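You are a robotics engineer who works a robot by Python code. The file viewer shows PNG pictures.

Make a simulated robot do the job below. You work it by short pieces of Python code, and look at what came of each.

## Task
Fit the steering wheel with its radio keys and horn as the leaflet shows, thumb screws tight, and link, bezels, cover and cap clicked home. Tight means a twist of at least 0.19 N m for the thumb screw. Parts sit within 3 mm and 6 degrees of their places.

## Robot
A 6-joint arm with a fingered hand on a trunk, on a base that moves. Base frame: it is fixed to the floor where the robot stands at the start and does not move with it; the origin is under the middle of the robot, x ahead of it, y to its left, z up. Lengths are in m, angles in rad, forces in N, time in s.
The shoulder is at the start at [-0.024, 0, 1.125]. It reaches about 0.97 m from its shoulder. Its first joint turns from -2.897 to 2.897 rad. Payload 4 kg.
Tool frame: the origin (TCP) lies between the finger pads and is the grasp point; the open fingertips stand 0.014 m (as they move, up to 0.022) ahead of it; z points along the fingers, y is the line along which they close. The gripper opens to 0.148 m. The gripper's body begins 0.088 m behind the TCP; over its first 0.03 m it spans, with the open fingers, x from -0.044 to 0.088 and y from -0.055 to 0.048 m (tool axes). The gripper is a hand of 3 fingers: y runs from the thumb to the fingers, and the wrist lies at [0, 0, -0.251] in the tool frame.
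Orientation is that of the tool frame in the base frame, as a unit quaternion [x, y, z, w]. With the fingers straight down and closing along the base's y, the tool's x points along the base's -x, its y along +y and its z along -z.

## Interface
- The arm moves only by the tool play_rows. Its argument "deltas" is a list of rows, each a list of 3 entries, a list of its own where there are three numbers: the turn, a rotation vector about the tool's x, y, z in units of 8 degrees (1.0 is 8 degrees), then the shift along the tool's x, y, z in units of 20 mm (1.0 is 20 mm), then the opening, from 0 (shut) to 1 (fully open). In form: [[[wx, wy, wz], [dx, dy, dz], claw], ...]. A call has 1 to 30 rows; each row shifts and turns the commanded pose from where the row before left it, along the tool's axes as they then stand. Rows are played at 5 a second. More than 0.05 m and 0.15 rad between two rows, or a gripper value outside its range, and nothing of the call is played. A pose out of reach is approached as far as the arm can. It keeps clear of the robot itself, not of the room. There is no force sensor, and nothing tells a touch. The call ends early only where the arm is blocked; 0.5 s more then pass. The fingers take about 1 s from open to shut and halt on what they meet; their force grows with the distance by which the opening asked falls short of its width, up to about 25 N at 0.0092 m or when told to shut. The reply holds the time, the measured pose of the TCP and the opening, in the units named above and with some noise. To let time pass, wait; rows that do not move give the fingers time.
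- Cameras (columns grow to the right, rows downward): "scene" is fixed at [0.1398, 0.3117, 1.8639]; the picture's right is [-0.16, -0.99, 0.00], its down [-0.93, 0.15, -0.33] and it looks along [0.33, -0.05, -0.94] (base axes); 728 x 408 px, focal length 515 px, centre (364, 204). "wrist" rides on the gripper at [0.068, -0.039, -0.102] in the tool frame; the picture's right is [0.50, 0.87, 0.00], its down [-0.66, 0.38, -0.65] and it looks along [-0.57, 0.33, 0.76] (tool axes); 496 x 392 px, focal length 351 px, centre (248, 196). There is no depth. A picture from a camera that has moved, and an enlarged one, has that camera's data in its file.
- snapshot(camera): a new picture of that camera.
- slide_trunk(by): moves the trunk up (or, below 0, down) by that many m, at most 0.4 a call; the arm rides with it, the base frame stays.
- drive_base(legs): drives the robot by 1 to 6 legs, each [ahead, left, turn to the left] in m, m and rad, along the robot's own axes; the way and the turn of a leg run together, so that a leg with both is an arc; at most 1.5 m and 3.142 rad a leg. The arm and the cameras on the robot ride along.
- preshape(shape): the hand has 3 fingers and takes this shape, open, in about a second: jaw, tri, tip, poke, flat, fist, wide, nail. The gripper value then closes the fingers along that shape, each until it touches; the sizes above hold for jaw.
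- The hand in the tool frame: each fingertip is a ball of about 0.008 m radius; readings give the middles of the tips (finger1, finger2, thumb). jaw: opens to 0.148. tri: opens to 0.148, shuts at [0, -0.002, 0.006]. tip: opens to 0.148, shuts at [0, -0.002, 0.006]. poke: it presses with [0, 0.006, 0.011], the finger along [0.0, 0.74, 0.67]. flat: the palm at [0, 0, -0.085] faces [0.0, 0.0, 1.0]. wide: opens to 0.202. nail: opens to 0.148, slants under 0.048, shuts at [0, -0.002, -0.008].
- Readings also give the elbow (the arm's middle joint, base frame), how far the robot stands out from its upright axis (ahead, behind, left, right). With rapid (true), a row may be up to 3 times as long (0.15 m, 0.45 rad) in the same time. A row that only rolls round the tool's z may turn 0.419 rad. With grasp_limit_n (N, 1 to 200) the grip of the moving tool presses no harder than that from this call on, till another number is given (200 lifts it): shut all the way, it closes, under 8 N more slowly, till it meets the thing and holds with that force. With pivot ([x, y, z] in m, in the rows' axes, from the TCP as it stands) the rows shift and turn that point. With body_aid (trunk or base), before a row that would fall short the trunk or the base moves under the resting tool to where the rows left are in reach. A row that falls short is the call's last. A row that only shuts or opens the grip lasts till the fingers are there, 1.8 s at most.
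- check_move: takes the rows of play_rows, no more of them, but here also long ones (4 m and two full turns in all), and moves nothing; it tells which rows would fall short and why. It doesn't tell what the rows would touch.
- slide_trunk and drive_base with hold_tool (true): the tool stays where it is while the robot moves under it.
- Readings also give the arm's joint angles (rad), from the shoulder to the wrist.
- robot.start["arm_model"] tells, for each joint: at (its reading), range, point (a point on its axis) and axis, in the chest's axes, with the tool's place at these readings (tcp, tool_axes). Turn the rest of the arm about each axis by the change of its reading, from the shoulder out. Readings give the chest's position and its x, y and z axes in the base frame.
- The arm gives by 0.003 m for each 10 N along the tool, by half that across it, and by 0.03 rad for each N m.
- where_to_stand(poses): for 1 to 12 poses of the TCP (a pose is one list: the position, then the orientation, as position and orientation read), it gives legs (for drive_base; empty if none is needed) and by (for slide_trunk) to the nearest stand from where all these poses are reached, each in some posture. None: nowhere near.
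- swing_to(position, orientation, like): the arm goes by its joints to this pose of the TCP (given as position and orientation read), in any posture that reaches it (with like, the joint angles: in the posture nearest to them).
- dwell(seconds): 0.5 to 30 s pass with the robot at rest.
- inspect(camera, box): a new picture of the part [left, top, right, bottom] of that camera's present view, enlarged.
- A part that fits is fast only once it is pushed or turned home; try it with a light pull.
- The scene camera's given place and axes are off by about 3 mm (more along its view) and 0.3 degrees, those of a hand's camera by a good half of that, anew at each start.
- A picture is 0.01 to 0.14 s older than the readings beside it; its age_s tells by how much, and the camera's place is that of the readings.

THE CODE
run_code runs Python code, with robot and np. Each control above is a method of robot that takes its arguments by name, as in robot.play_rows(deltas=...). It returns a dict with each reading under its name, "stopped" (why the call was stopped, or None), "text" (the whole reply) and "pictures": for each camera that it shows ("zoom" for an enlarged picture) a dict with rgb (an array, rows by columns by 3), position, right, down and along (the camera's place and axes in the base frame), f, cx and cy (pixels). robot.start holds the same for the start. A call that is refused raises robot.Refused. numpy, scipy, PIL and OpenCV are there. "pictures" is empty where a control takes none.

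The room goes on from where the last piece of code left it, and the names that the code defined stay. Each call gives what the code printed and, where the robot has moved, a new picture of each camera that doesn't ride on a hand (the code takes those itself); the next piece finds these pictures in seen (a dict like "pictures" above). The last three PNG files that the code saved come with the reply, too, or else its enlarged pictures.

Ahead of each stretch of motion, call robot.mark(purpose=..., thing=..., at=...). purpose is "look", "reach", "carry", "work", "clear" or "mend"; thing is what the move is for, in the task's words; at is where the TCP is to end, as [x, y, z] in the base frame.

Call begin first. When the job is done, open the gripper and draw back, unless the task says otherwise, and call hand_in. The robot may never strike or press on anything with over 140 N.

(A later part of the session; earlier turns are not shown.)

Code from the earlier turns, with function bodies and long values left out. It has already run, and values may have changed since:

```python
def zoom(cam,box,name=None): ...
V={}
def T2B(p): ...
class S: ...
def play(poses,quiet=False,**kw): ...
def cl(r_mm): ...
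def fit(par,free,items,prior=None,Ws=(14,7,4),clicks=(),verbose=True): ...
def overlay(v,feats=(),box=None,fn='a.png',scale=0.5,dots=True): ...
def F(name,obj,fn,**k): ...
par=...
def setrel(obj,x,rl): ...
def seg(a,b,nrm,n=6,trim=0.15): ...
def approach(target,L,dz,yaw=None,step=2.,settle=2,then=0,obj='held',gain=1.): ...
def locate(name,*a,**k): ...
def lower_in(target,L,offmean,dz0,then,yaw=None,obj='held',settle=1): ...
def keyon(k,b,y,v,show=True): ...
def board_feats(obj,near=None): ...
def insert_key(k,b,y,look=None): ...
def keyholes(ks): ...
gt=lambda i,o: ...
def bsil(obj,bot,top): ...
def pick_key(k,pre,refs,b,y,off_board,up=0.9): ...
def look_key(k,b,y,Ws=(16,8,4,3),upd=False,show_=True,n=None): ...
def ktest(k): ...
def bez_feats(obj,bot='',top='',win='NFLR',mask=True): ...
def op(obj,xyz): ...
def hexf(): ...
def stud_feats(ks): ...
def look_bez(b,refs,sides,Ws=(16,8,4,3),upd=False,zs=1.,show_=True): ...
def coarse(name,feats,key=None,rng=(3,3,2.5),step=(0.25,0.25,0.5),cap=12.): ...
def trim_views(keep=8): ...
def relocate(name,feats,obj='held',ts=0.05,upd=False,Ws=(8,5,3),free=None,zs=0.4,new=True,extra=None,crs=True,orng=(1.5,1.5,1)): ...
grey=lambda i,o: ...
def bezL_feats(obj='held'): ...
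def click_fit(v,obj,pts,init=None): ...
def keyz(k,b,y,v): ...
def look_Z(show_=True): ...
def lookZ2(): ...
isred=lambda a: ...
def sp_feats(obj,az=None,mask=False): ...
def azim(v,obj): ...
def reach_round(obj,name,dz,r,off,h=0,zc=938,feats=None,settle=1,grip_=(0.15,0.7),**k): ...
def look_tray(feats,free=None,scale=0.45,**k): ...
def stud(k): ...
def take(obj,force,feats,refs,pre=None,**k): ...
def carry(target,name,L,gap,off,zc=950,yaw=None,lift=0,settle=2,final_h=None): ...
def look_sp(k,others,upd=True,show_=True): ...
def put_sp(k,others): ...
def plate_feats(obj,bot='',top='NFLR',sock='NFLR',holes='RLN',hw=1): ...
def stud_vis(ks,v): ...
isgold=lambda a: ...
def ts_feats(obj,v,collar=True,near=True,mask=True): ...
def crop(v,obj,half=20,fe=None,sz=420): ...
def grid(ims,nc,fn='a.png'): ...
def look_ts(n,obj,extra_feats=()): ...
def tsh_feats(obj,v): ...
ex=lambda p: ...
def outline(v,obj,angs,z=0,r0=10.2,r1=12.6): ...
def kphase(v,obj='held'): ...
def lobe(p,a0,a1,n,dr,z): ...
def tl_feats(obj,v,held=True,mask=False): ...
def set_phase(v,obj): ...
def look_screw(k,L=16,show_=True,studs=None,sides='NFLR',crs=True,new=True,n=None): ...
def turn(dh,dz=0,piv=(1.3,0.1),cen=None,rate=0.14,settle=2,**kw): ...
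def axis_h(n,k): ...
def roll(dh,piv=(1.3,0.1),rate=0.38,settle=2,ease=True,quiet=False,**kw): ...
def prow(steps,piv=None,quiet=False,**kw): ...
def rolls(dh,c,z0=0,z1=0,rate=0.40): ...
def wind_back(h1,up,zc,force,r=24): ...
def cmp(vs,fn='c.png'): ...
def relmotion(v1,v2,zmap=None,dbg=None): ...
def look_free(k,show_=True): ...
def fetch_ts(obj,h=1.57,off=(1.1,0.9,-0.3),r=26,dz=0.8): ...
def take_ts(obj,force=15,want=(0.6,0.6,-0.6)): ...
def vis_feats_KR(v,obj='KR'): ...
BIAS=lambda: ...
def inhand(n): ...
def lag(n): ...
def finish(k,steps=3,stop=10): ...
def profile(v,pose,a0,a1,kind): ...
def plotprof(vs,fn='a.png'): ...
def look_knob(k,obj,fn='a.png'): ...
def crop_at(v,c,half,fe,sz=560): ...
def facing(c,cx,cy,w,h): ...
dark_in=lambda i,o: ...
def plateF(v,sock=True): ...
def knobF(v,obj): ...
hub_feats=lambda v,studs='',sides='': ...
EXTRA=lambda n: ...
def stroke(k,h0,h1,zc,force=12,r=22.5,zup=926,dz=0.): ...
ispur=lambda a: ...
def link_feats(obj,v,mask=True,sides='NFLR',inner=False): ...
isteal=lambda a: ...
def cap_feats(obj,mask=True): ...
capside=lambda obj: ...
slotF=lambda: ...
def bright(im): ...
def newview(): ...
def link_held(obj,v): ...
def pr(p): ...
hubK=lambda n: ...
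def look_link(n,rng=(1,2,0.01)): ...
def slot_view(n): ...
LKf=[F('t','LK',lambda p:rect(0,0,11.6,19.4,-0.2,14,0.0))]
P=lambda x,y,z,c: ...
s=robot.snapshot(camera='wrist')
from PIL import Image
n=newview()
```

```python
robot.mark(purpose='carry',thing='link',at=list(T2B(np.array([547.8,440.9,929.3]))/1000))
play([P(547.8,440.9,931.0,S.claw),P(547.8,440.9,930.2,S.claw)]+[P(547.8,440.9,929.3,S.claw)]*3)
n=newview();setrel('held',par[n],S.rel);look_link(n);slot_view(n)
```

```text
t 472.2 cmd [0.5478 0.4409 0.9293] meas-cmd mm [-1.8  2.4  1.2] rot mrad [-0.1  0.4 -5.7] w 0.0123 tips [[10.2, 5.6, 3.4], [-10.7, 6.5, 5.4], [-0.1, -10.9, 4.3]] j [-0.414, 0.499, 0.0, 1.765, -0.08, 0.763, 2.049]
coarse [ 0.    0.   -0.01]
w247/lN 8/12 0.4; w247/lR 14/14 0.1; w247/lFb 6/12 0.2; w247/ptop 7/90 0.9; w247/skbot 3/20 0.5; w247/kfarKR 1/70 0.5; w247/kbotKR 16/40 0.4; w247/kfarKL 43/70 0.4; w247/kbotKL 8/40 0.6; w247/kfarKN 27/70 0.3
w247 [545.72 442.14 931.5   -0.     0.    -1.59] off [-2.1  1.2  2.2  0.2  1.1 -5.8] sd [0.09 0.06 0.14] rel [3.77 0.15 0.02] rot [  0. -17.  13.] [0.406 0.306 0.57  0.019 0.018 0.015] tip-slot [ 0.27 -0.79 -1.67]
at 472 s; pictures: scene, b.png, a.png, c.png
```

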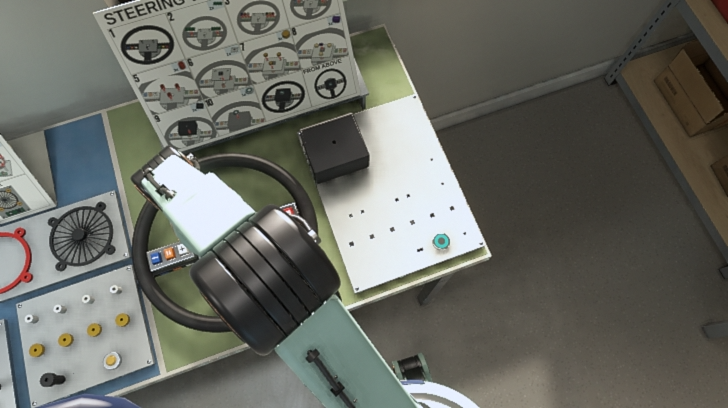

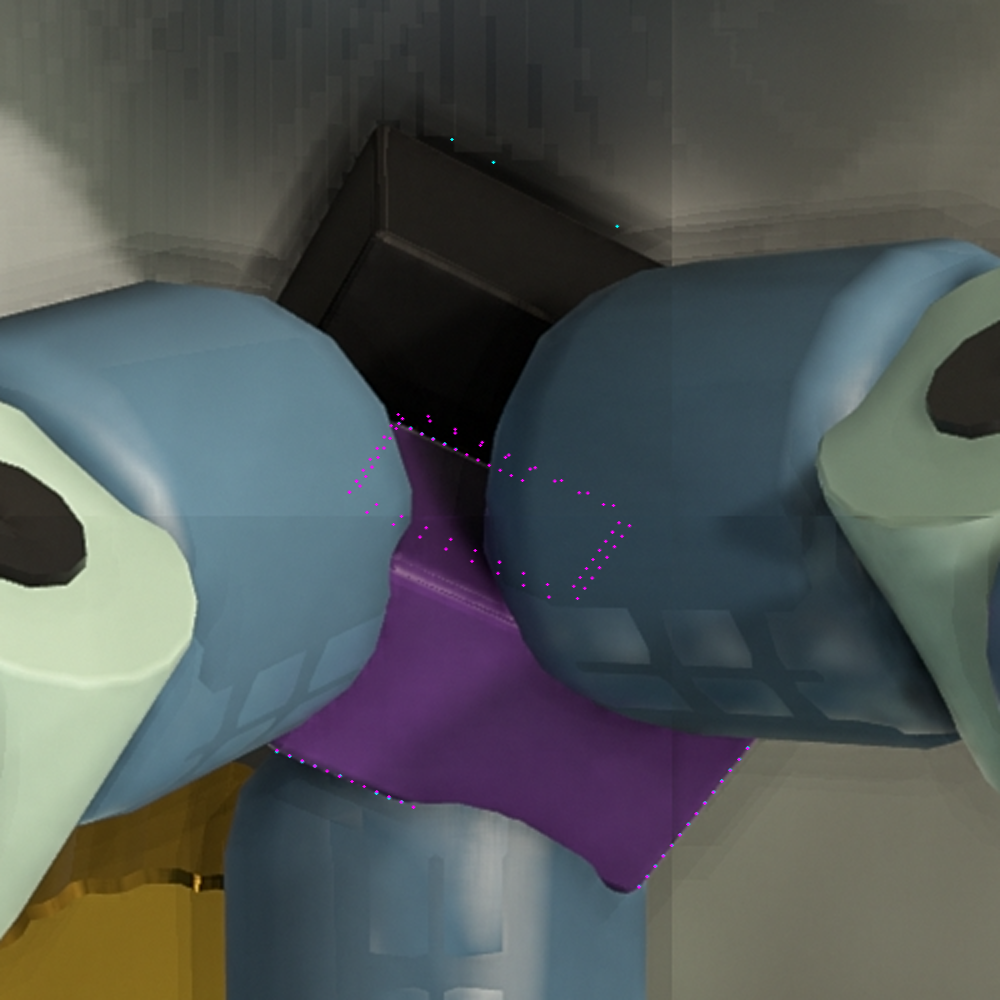

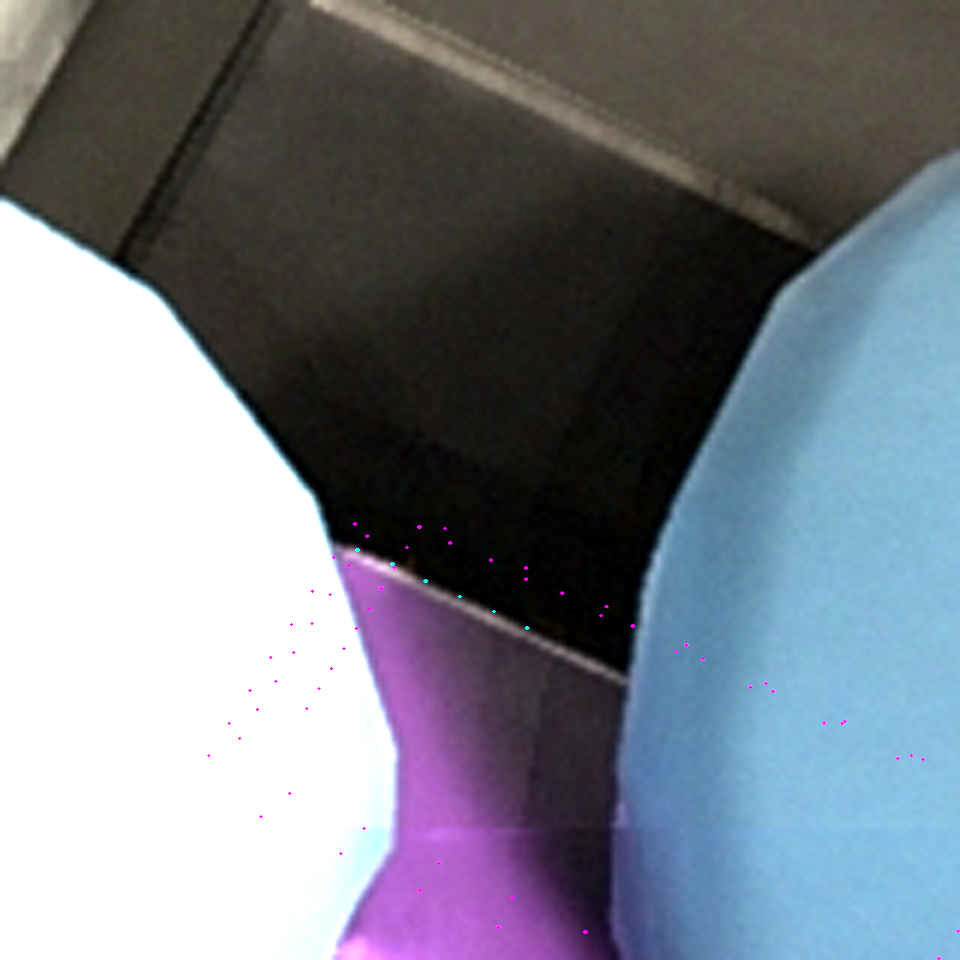

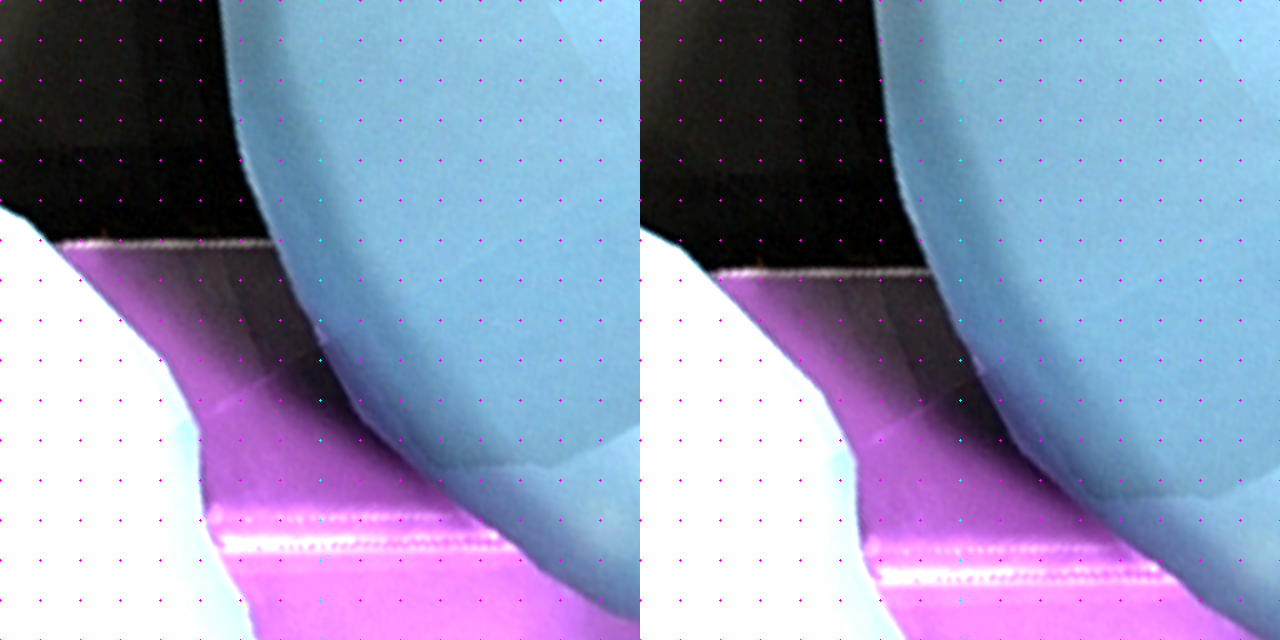

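```python
robot.mark(purpose='work',thing='link',at=list(T2B(np.array([547.8,440.9,926.0]))/1000))
play([P(547.8,440.9,928.2,S.claw),P(547.8,440.9,927.1,S.claw)]+[P(547.8,440.9,926.0,S.claw)]*3)
n=newview();setrel('held',par[n],S.rel);look_link(n)
```

```text
t 473.3 cmd [0.5478 0.4409 0.926 ] meas-cmd mm [-1.5  1.7  1.4] rot mrad [-0.1  0.4 -5.7] w 0.0123 tips [[10.2, 5.6, 3.4], [-10.7, 6.5, 5.4], [-0.1, -10.9, 4.3]] j [-0.412, 0.504, 0.0, 1.768, -0.08, 0.754, 2.049]
coarse [ 0.    0.   -0.01]
w248/lN 9/12 0.4; w248/lR 13/14 0.1; w248/lFb 3/12 0.2; w248/ptop 10/90 0.5; w248/kfarKR 1/70 0.1; w248/kbotKR 17/40 0.5; w248/kfarKL 41/70 0.3; w248/kbotKL 10/40 0.6; w248/kfarKN 30/70 0.4
w248 [545.47 441.9  928.18  -0.     0.    -1.59] off [-2.3  1.   2.2 -0.   0.9 -5.2] sd [0.08 0.05 0.13] rel [3.72 0.23 0.06] rot [  2. -18.  17.] [0.422 0.316 0.587 0.019 0.018 0.015] tip-slot [ 0.12 -0.95 -4.94]
at 473 s; pictures: scene, b.png, a.png
```

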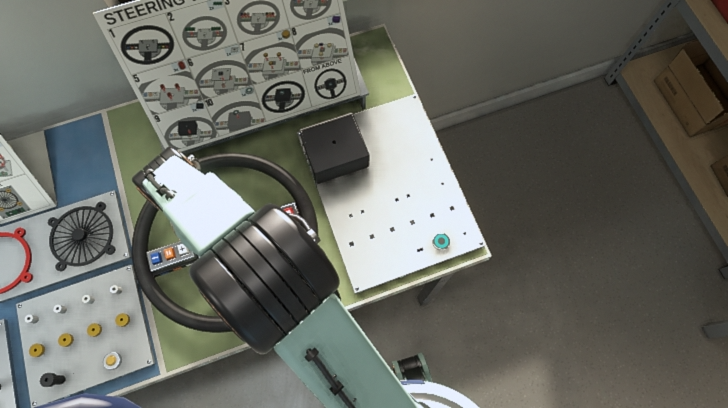

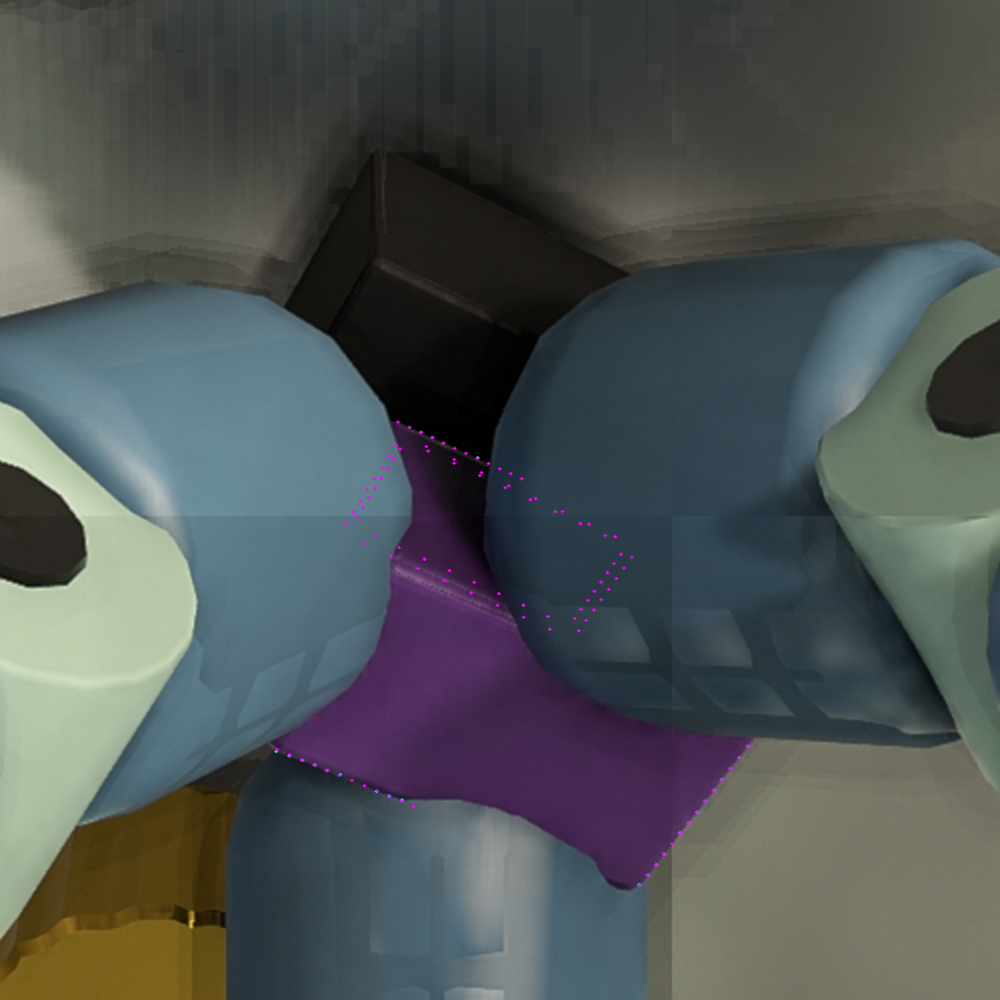

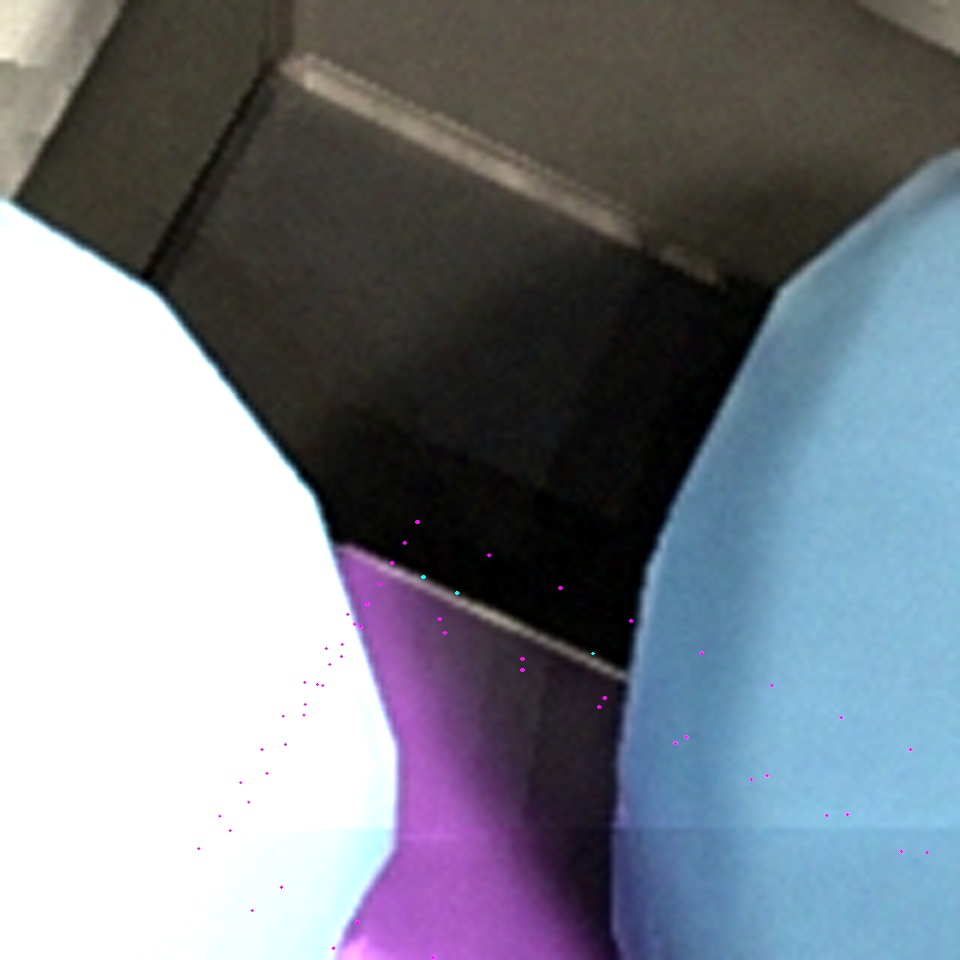

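```python
robot.mark(purpose='work',thing='link',at=list(T2B(np.array([547.8,440.9,919.3]))/1000))
play([P(547.8,440.9,z,S.claw) for z in(924.4,922.8,921.5,920.3)]+[P(547.8,440.9,919.3,S.claw)]*3)
n=newview();setrel('held',par[n],S.rel);look_link(n)
overlay(n,LKf if isinstance(LKf,list) else [LKf],(780,330,1280,830),'c.png',scale=2)
```

```text
t 475.2 cmd [0.5478 0.4409 0.9193] meas-cmd mm [-0.5  2.6  5.7] rot mrad [-0.3 -1.6 -3.7] w 0.0122 tips [[9.2, 2.8, 3.9], [-8.7, 2.9, 3.4], [-0.1, -10.0, 3.8]] j [-0.414, 0.511, 0.0, 1.765, -0.082, 0.747, 2.051]
coarse [-0.5  -0.5  -0.01]
w249/lN 1/12 0.1; w249/ptop 7/90 0.4; w249/skbot 4/20 0.4; w249/kbotKR 14/40 0.6; w249/kfarKL 40/70 0.4; w249/kbotKL 22/40 0.5; w249/kfarKN 27/70 0.4; w249/kbotKN 1/40 0.0
w249 [547.   443.74 925.1   -0.     0.    -1.58] off [-0.8  2.8  5.8  0.6 -1.7 -4.1] sd [0.07 0.05 0.13] rel [ 4.23 -0.34  0.08] rot [  2. -21.  18.] [0.551 1.001 0.714 0.02  0.02  0.02 ] tip-slot [ 1.12  0.4  -8.  ]
at 475 s; pictures: scene, b.png, a.png, c.png
```

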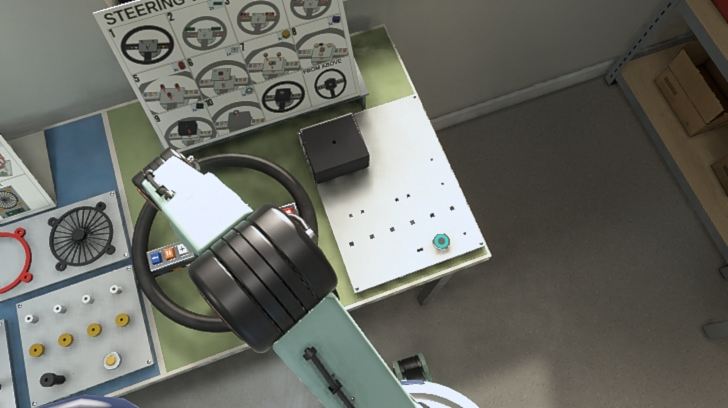

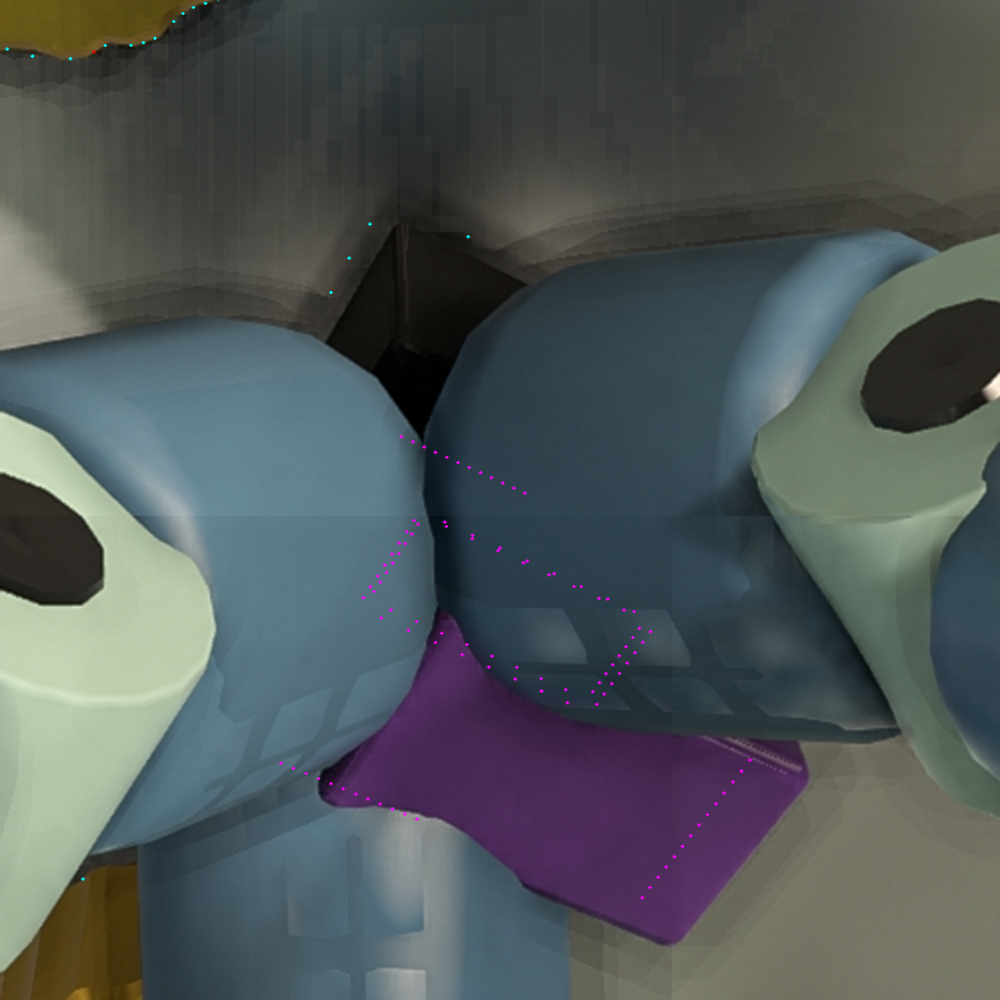

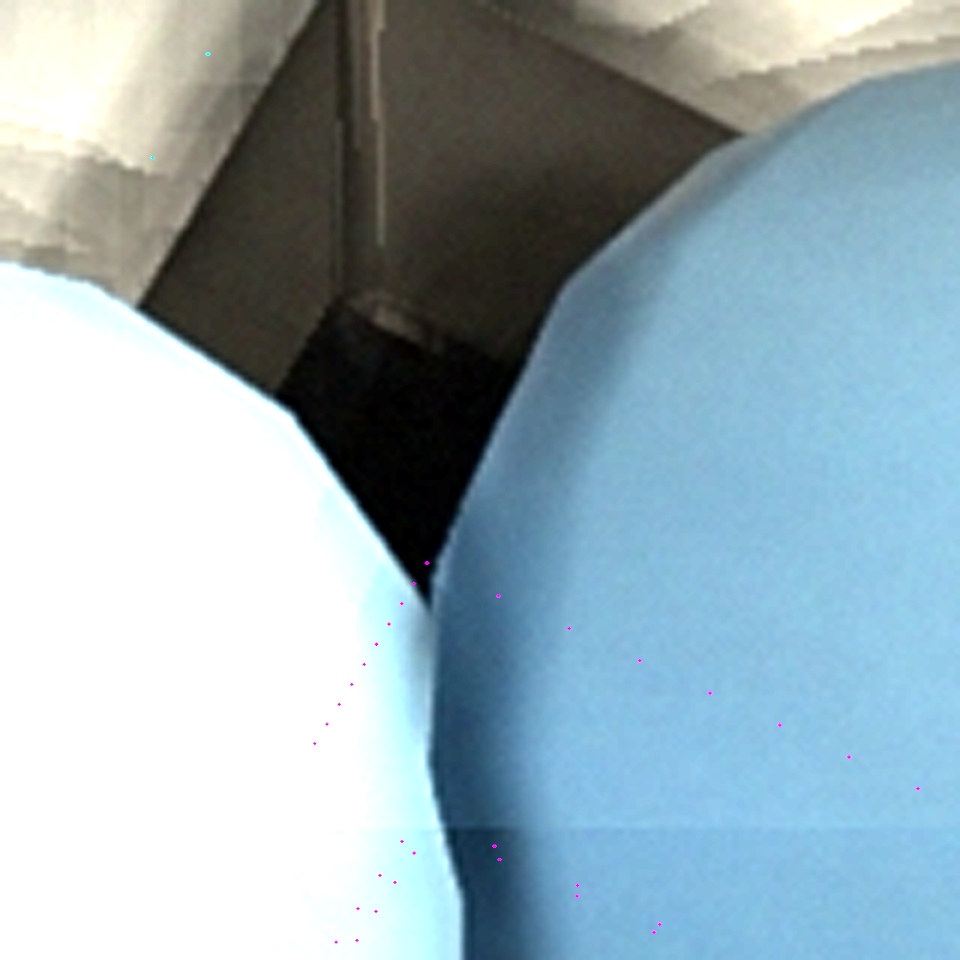

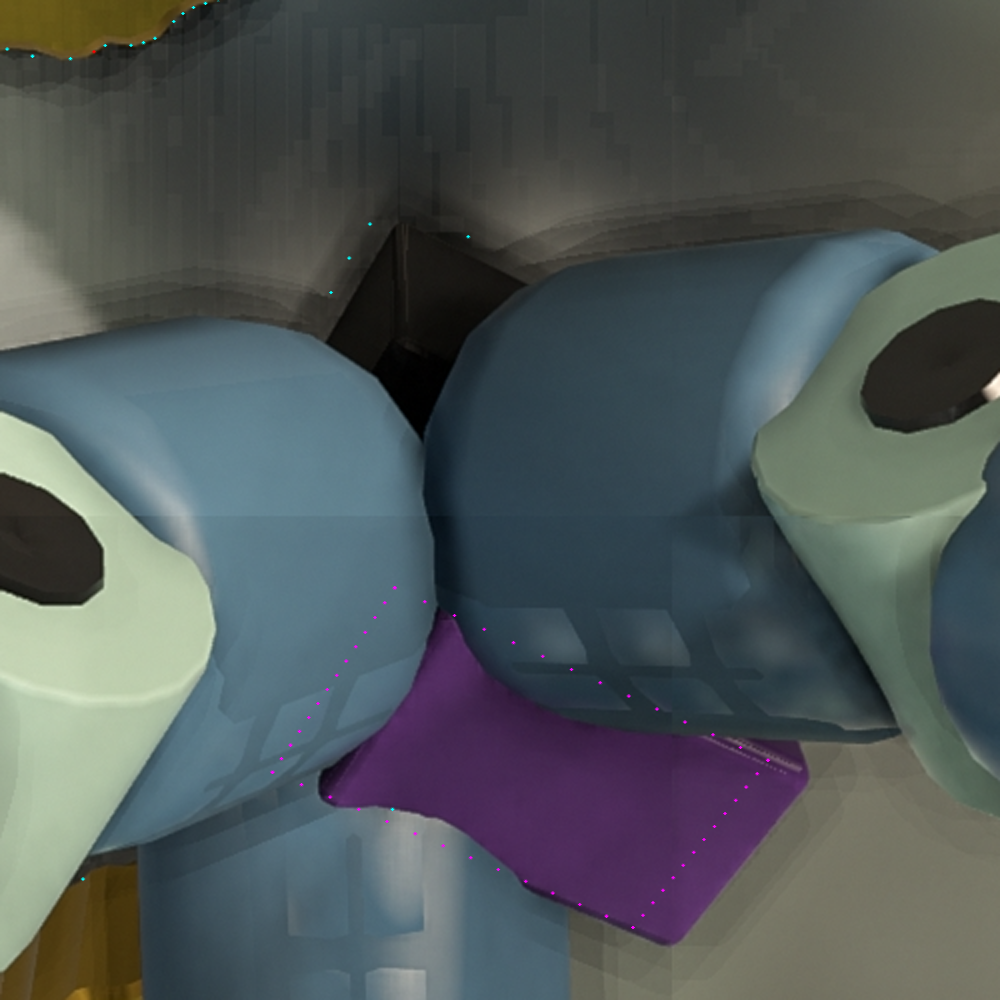

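```python
robot.mark(purpose='clear',thing='link',at=list(T2B(np.array([547.5,439,940]))/1000))
play([P(547.8,440.9,921.5,cl(13.5)),P(547.8,440.7,923.5,cl(17)),P(547.7,440,926.5,cl(20)),P(547.6,439,931,cl(21)),P(547.5,438,936,cl(21)),P(547.5,437.3,940.5,cl(21))]+[P(547.5,437.3,940.5,cl(21))]*2)
n=newview()
fx=hubK(n);coarse(n,fx)
par['lk2']=par['LK'].copy()
fl=link_feats('lk2',n,mask=True)
try:
    relocate(n,fx,obj=None,new=False)
except Exception as e: print(e)
overlay(n,LKf if isinstance(LKf,list) else [LKf],(780,300,1280,800),'c.png',scale=2)
```

```text
t 476.9 cmd [0.5475 0.4373 0.9405] meas-cmd mm [-2.8  1.3  0.6] rot mrad [-0.1  0.4 -5.7] w 0.0257 tips [[17.7, 10.1, 6.3], [-18.3, 11.0, 6.0], [-0.4, -21.1, 6.3]] j [-0.408, 0.478, 0.0, 1.768, -0.079, 0.778, 2.042]
w250/ptop 4/90 0.9; w250/skbot 10/20 0.3; w250/kfarKR 3/70 0.6; w250/kbotKR 13/40 0.5; w250/kfarKL 49/70 0.4; w250/kbotKL 6/40 0.4; w250/kfarKN 27/70 0.5; w250/kbotKN 21/40 0.4
w250 tcp [  545.11   438.75   941.22    -3.87     1.98 -1585.32] sd [0.09 0.07 0.16] off [-2.4  1.4  0.7 -0.2  0.  -4.5] rd-vis [ 0.5 -0.3  0.1]
at 477 s; pictures: scene, c.png
```

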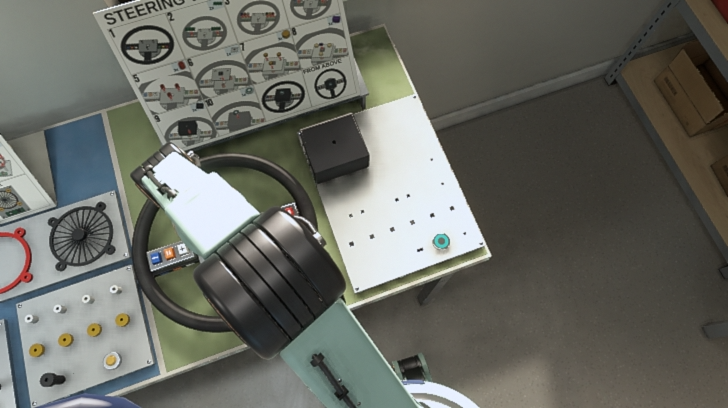

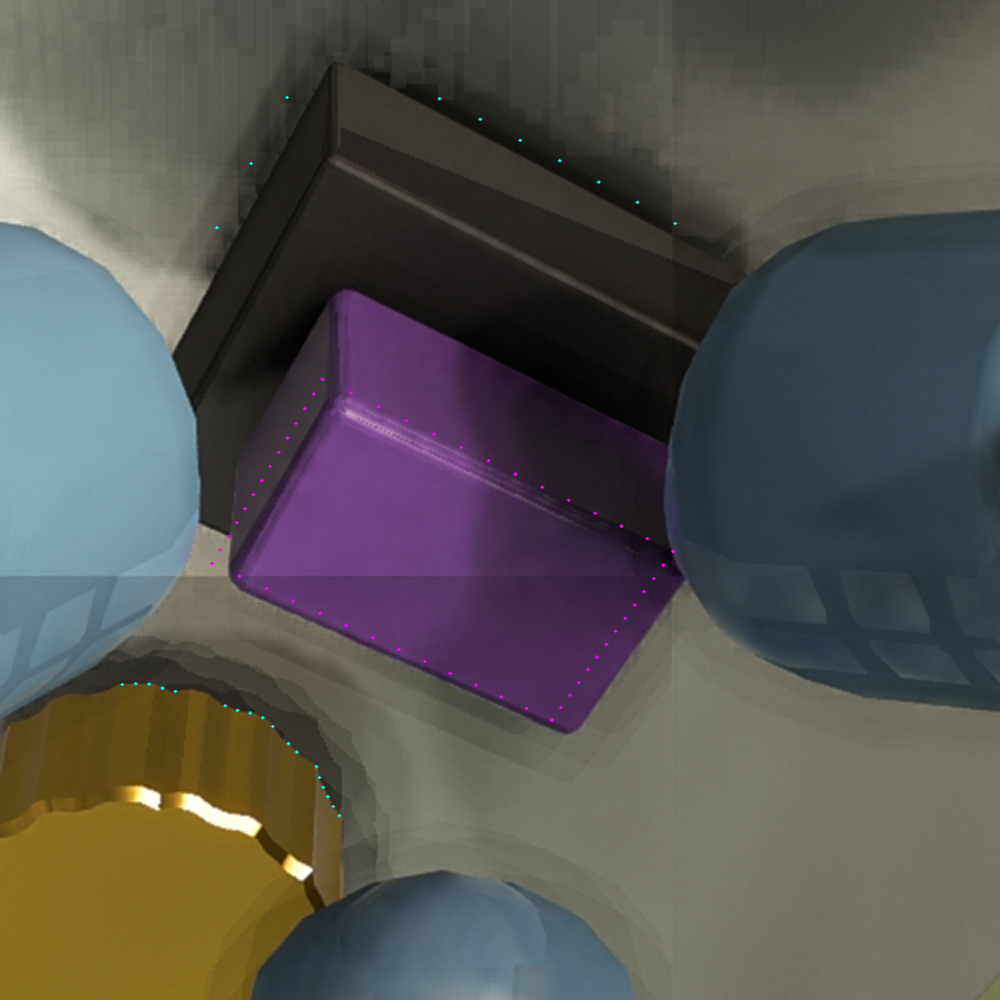

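```python
par['lk2']=par['LK'].copy();par['lk2'][1]-=1
fl=link_feats('lk2',n,mask=False)
fl+= [F('lvF','lk2',lambda p:seg([5.75,9.0,-0.2],[5.75,-6,-0.2],[1,0,0],12,0),thr=1.0,mask=False)][:0]
coarse(n,fl,'lk2',rng=(1,1,0.02))
sd=fit(par,{'lk2':None},[(n,f) for f in fl],lambda p:[(p['lk2'][3:5])/0.1],Ws=(8,5,3))
print(par['lk2'].round(3),np.round(sd['lk2'],3),par['LK'].round(3))
overlay(n,fl,(780,300,1280,800),'c.png',scale=2)
```

```text
w250/ltop 26/28 0.1; w250/lbot 16/28 0.0; w250/lvert 3/16 0.3
[546.536 438.172 927.265   0.019   0.023  -0.001] [0.552 0.36  0.779 0.036 0.026 0.02 ] [545.6   438.7   924.8     0.      0.     -0.003]
at 477 s; pictures: c.png
```

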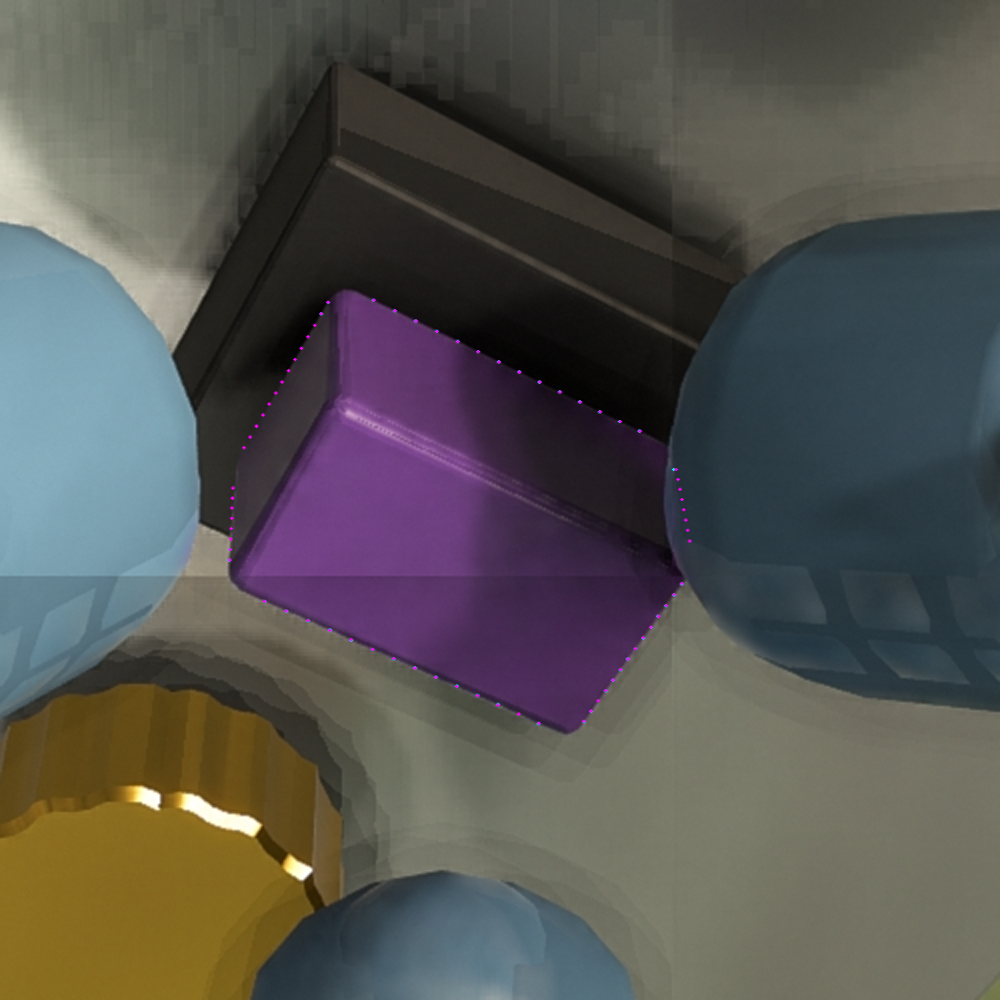

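```python
robot.mark(purpose='work',thing='link',at=list(T2B(np.array([547.5,437.3,931.0]))/1000))
play([P(547.5,437.2,944,cl(16)),P(547.5,437.1,945,cl(10)),P(547.5,437.1,944,0)],grasp_limit_n=25)
play([P(547.5,437.1,z,0) for z in(941.5,939,937,935,933,931.8,931.0)]+[P(547.5,437.1,931.0,0)]*3)
n=newview();fx=hubK(n);relocate(n,fx,obj=None,new=False)
overlay(n,LKf if isinstance(LKf,list) else [LKf],(780,300,1280,800),'c.png',scale=2)
```

```text
t 478.4 cmd [0.5475 0.4371 0.944 ] meas-cmd mm [-2.2  2.4  1.3] rot mrad [-0.1  0.4 -5.7] w 0.0001 tips [[6.1, 4.6, 6.0], [-5.9, 3.7, 6.0], [0.0, -6.2, 6.1]] j [-0.408, 0.471, 0.0, 1.766, -0.077, 0.787, 2.04]
t 480.5 cmd [0.5475 0.4371 0.931 ] meas-cmd mm [-1.2  2.2  8.3] rot mrad [ 1.7 -1.8 -5.7] w 0.0001 tips [[5.5, 3.1, 5.4], [-5.2, 3.7, 6.3], [1.0, -6.5, 4.7]] j [-0.408, 0.483, 0.0, 1.768, -0.079, 0.771, 2.042]
w251/ptop 5/90 0.7; w251/skbot 10/20 0.4; w251/kfarKR 24/70 0.6; w251/kbotKR 28/40 0.5; w251/kfarKL 44/70 0.4; w251/kbotKL 6/40 0.9; w251/kfarKN 17/70 0.3
w251 tcp [  545.25   438.73   939.35    -2.13    -0.36 -1586.16] sd [0.08 0.06 0.13] off [-2.3  1.6  8.4  1.6 -2.3 -5.3] rd-vis [0.7 0.7 0.4]
at 481 s; pictures: scene, c.png
```

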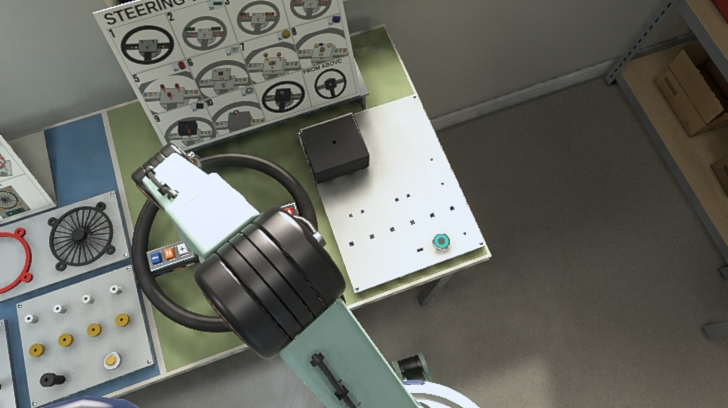

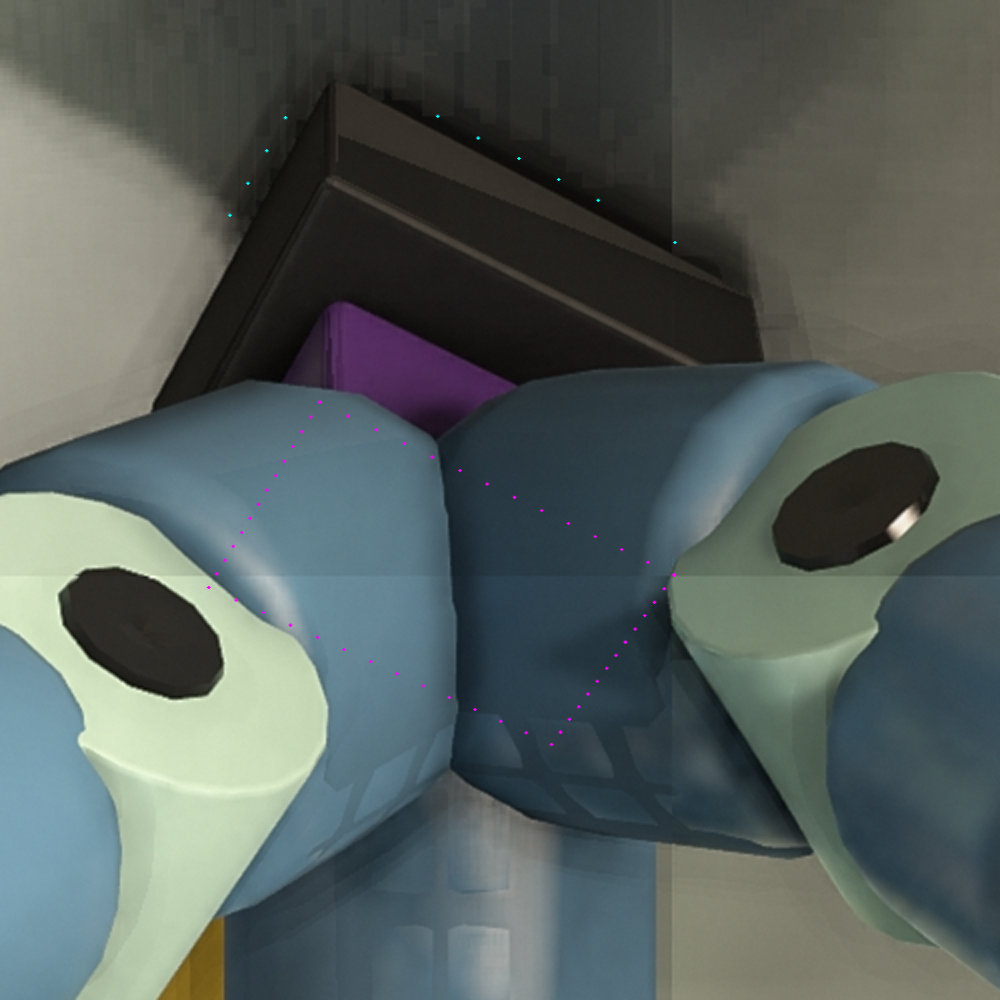

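```python
robot.mark(purpose='reach',thing='link',at=list(T2B(np.array([547.8,440.0,926.0]))/1000))
play([P(547.5,437.1,935,0),P(547.5,437.2,939.5,0),P(547.6,437.8,940.5,cl(14)),P(547.7,438.8,939.5,cl(20)),P(547.8,439.6,936,cl(21)),P(547.8,440,931,cl(20.5)),P(547.8,440,927.5,cl(20))]+[P(547.8,440,926,cl(20))]*3)
n=newview();fx=hubK(n);relocate(n,fx,obj=None,new=False)
par['lk2']=par['LK'].copy()
fl=link_feats('lk2',n,mask=False)
coarse(n,fl,'lk2',rng=(1,1,0.02))
sd=fit(par,{'lk2':None},[(n,f) for f in fl],lambda p:[(p['lk2'][3:5])/0.03],Ws=(8,5,3))
print(par['lk2'].round(3),np.round(sd['lk2'],3),par['LK'].round(3))
overlay(n,fl+(LKf if isinstance(LKf,list) else [LKf]),(780,330,1280,830),'c.png',scale=2)
```

```text
t 482.6 cmd [0.5478 0.44   0.926 ] meas-cmd mm [-0.6  1.8  2.2] rot mrad [-0.1  0.4 -5.7] w 0.0249 tips [[16.9, 9.4, 5.5], [-17.1, 9.5, 5.7], [-0.4, -19.1, 6.0]] j [-0.41, 0.503, 0.0, 1.768, -0.08, 0.754, 2.047]
w252/ptop 4/90 0.9; w252/sktop 2/28 1.7; w252/skbot 12/20 0.3; w252/kbotKR 10/40 1.1; w252/kfarKL 40/70 0.3; w252/kbotKL 9/40 0.4; w252/kfarKN 27/70 0.4; w252/kbotKN 13/40 0.3
w252 tcp [  545.83   440.82   928.4     -4.6      2.33 -1585.88] sd [0.09 0.05 0.17] off [-2.   0.8  2.4 -0.9  0.4 -5. ] rd-vis [0.6 0.3 0.5]
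w252/ltop 25/28 0.2; w252/lbot 12/28 0.1; w252/lvert 6/16 0.6
[545.561 438.169 925.166  -0.008  -0.003   0.007] [0.597 0.386 0.804 0.024 0.025 0.017] [545.6   438.7   924.8     0.      0.     -0.003]
at 483 s; pictures: scene, c.png
```

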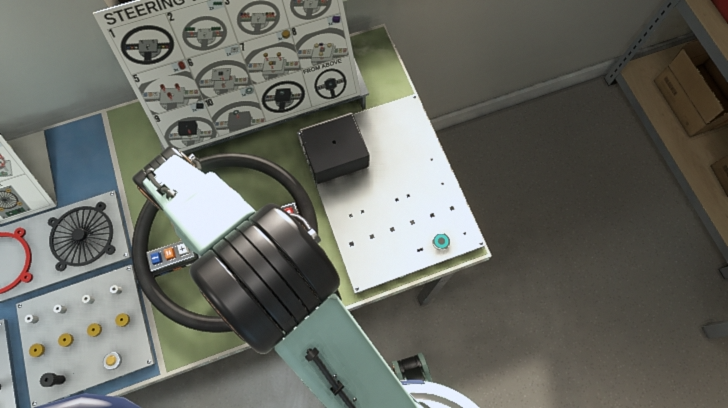

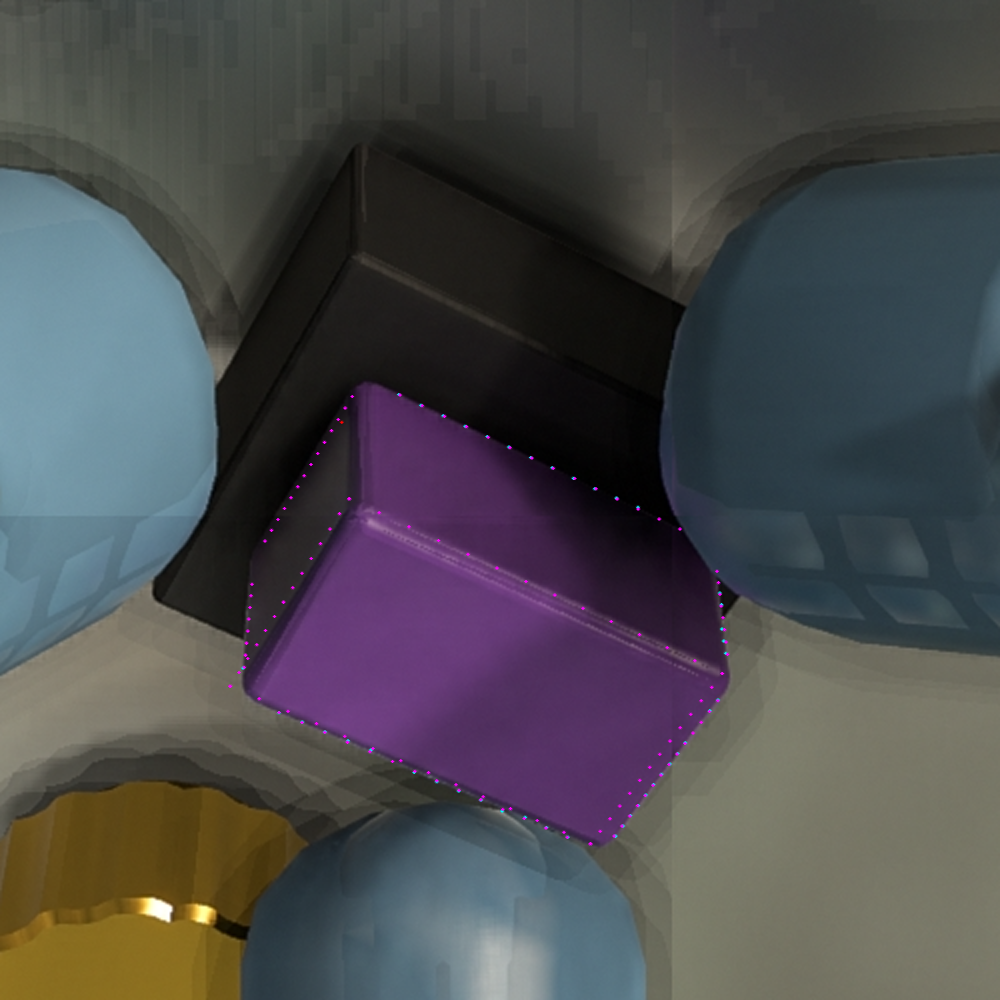

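```python
robot.mark(purpose='work',thing='link',at=list(T2B(np.array([547.8,440.0,928.4]))/1000))
play([P(547.8,440,926,cl(16)),P(547.8,440,926,cl(12.5))]+[P(547.8,440,926,cl(12.5))]*2+[P(548.0,440.1,927.3,cl(12.5)),P(548.2,440.2,928.4,cl(12.5))]+[P(548.2,440.2,928.4,cl(12.5))]*2,grasp_limit_n=4)
n=newview();fx=hubK(n);relocate(n,fx,obj=None,new=False)
overlay(n,fl,(780,330,1280,830),'c.png',scale=2)
```

```text
t 485.0 cmd [0.5482 0.4402 0.9284] meas-cmd mm [-2.1  3.3  2.8] rot mrad [-0.1  0.4 -5.7] w 0.0167 tips [[12.2, 7.8, 5.5], [-12.0, 8.4, 5.1], [0.1, -13.8, 5.0]] j [-0.412, 0.501, 0.0, 1.766, -0.08, 0.757, 2.047]
w253/ptop 5/90 1.1; w253/skbot 4/20 0.2; w253/kbotKR 16/40 0.8; w253/kfarKL 44/70 0.3; w253/kbotKL 10/40 0.6; w253/kfarKN 29/70 0.5; w253/kbotKN 12/40 0.4
w253 tcp [  545.76   441.52   929.89    -3.02     2.43 -1586.29] sd [0.1  0.05 0.17] off [-2.4  1.3  1.5  0.7  0.5 -5.4] rd-vis [0.6 0.7 0.8]
at 485 s; pictures: scene, c.png
```

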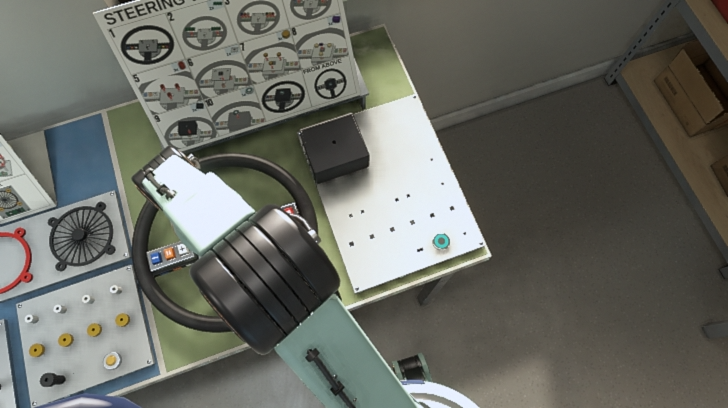

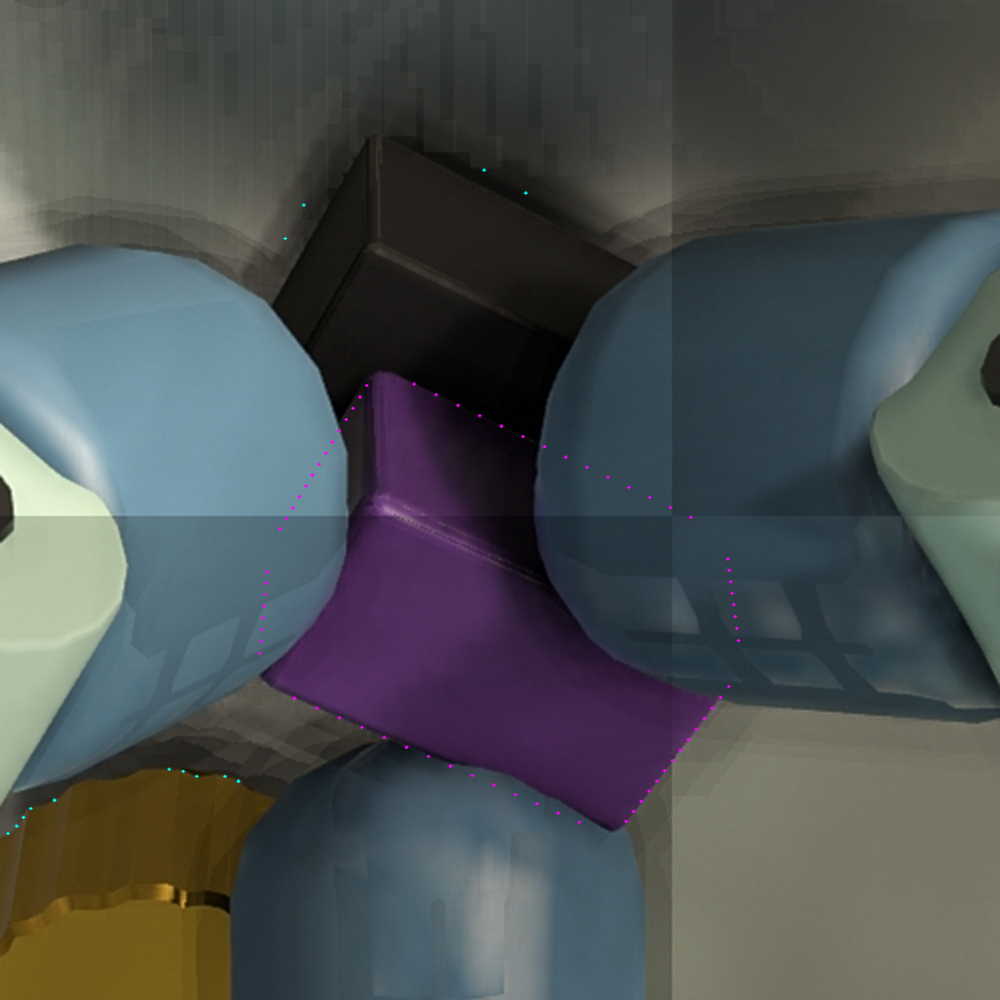

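```python
zoom('scene',(280,95,400,195),'a.png')
zoom('scene',(150,85,270,160),'b.png')
zoom('scene',(245,55,365,130),'c.png')
print([k for k in V.keys()][:400])
```

```text
['v1', 'v2', 's0', 'v0', 'v3', 'v3b', 'v4', 'v5', 'v6', 'v7', 'v8', 'v9', 'v10', 'v11', 'v12', 'v13', 'v14', 'v15', 'v16', 'k1', 'k2', 'k3', 'k4', 'k5', 'k6', 'w101', 'w102', 'w103', 'w104', 'w105', 'w106', 'k7', 'w107', 'w108', 'w109', 'w110', 'k8', 'w111', 'w112', 'w113', 'w114', 'w115', 'k9', 'w116', 'w117', 'w118', 'w119', 'w120', 'w121', 'k10', 'w122', 'w123', 'w124', 'w125', 'w126', 'z1', 'z2', 'z3', 'w127', 'w128', 'w129', 'w130', 'z4', 'z5', 'z6', 'z7', 'w131', 'w132', 'w133', 'w134', 'w135', 'w136', 'w137', 'w138', 'w139', 'w140', 'w141', 'w142', 'w143', 'w144', 'w145', 'w146', 'w147', 'w148', 'w149', 'w150', 'w151', 'w152', 'w153', 'w154', 'w155', 'w156', 'w157', 'w158', 'w159', 'w160', 'w161', 'w162', 'w163', 'w164', 'w165', 'w166', 'w167', 'w168', 'w169', 'w170', 'w171', 'w172', 'w173', 'w174', 'w175', 'w176', 'w177', 'w178', 'w179', 'w180', 'w181', 'w182', 'w183', 'w184', 'w185', 'w186', 'w187', 'w188', 'w189', 'w190', 'w191', 'w192', 'w193', 'w194', 'w195', 'w196', 'w197', 'w198', 'w199', 'w200', 'w201', 'w202', 'w203', 'w204', 'w205', 'w206', 'w207', 'w208', 'w209', 'w210', 'w211', 'w212', 'w213', 'w214', 'w215', 'w216', 'w217', 'w218', 'w219', 'w220', 'w221', 'w222', 'w223', 'w224', 'w225', 'w226', 'w227', 'w228', 'w229', 'w230', 'w231', 'w232', 'w233', 'w234', 'w235', 'w236', 'w237', 'w238', 'w239', 'w240', 'w241', 'w242', 'w243', 'w244', 'w245', 'w246', 'w247', 'w248', 'w249', 'w250', 'w251', 'w252', 'w253']
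at 485 s; pictures: a.png, b.png, c.png
```

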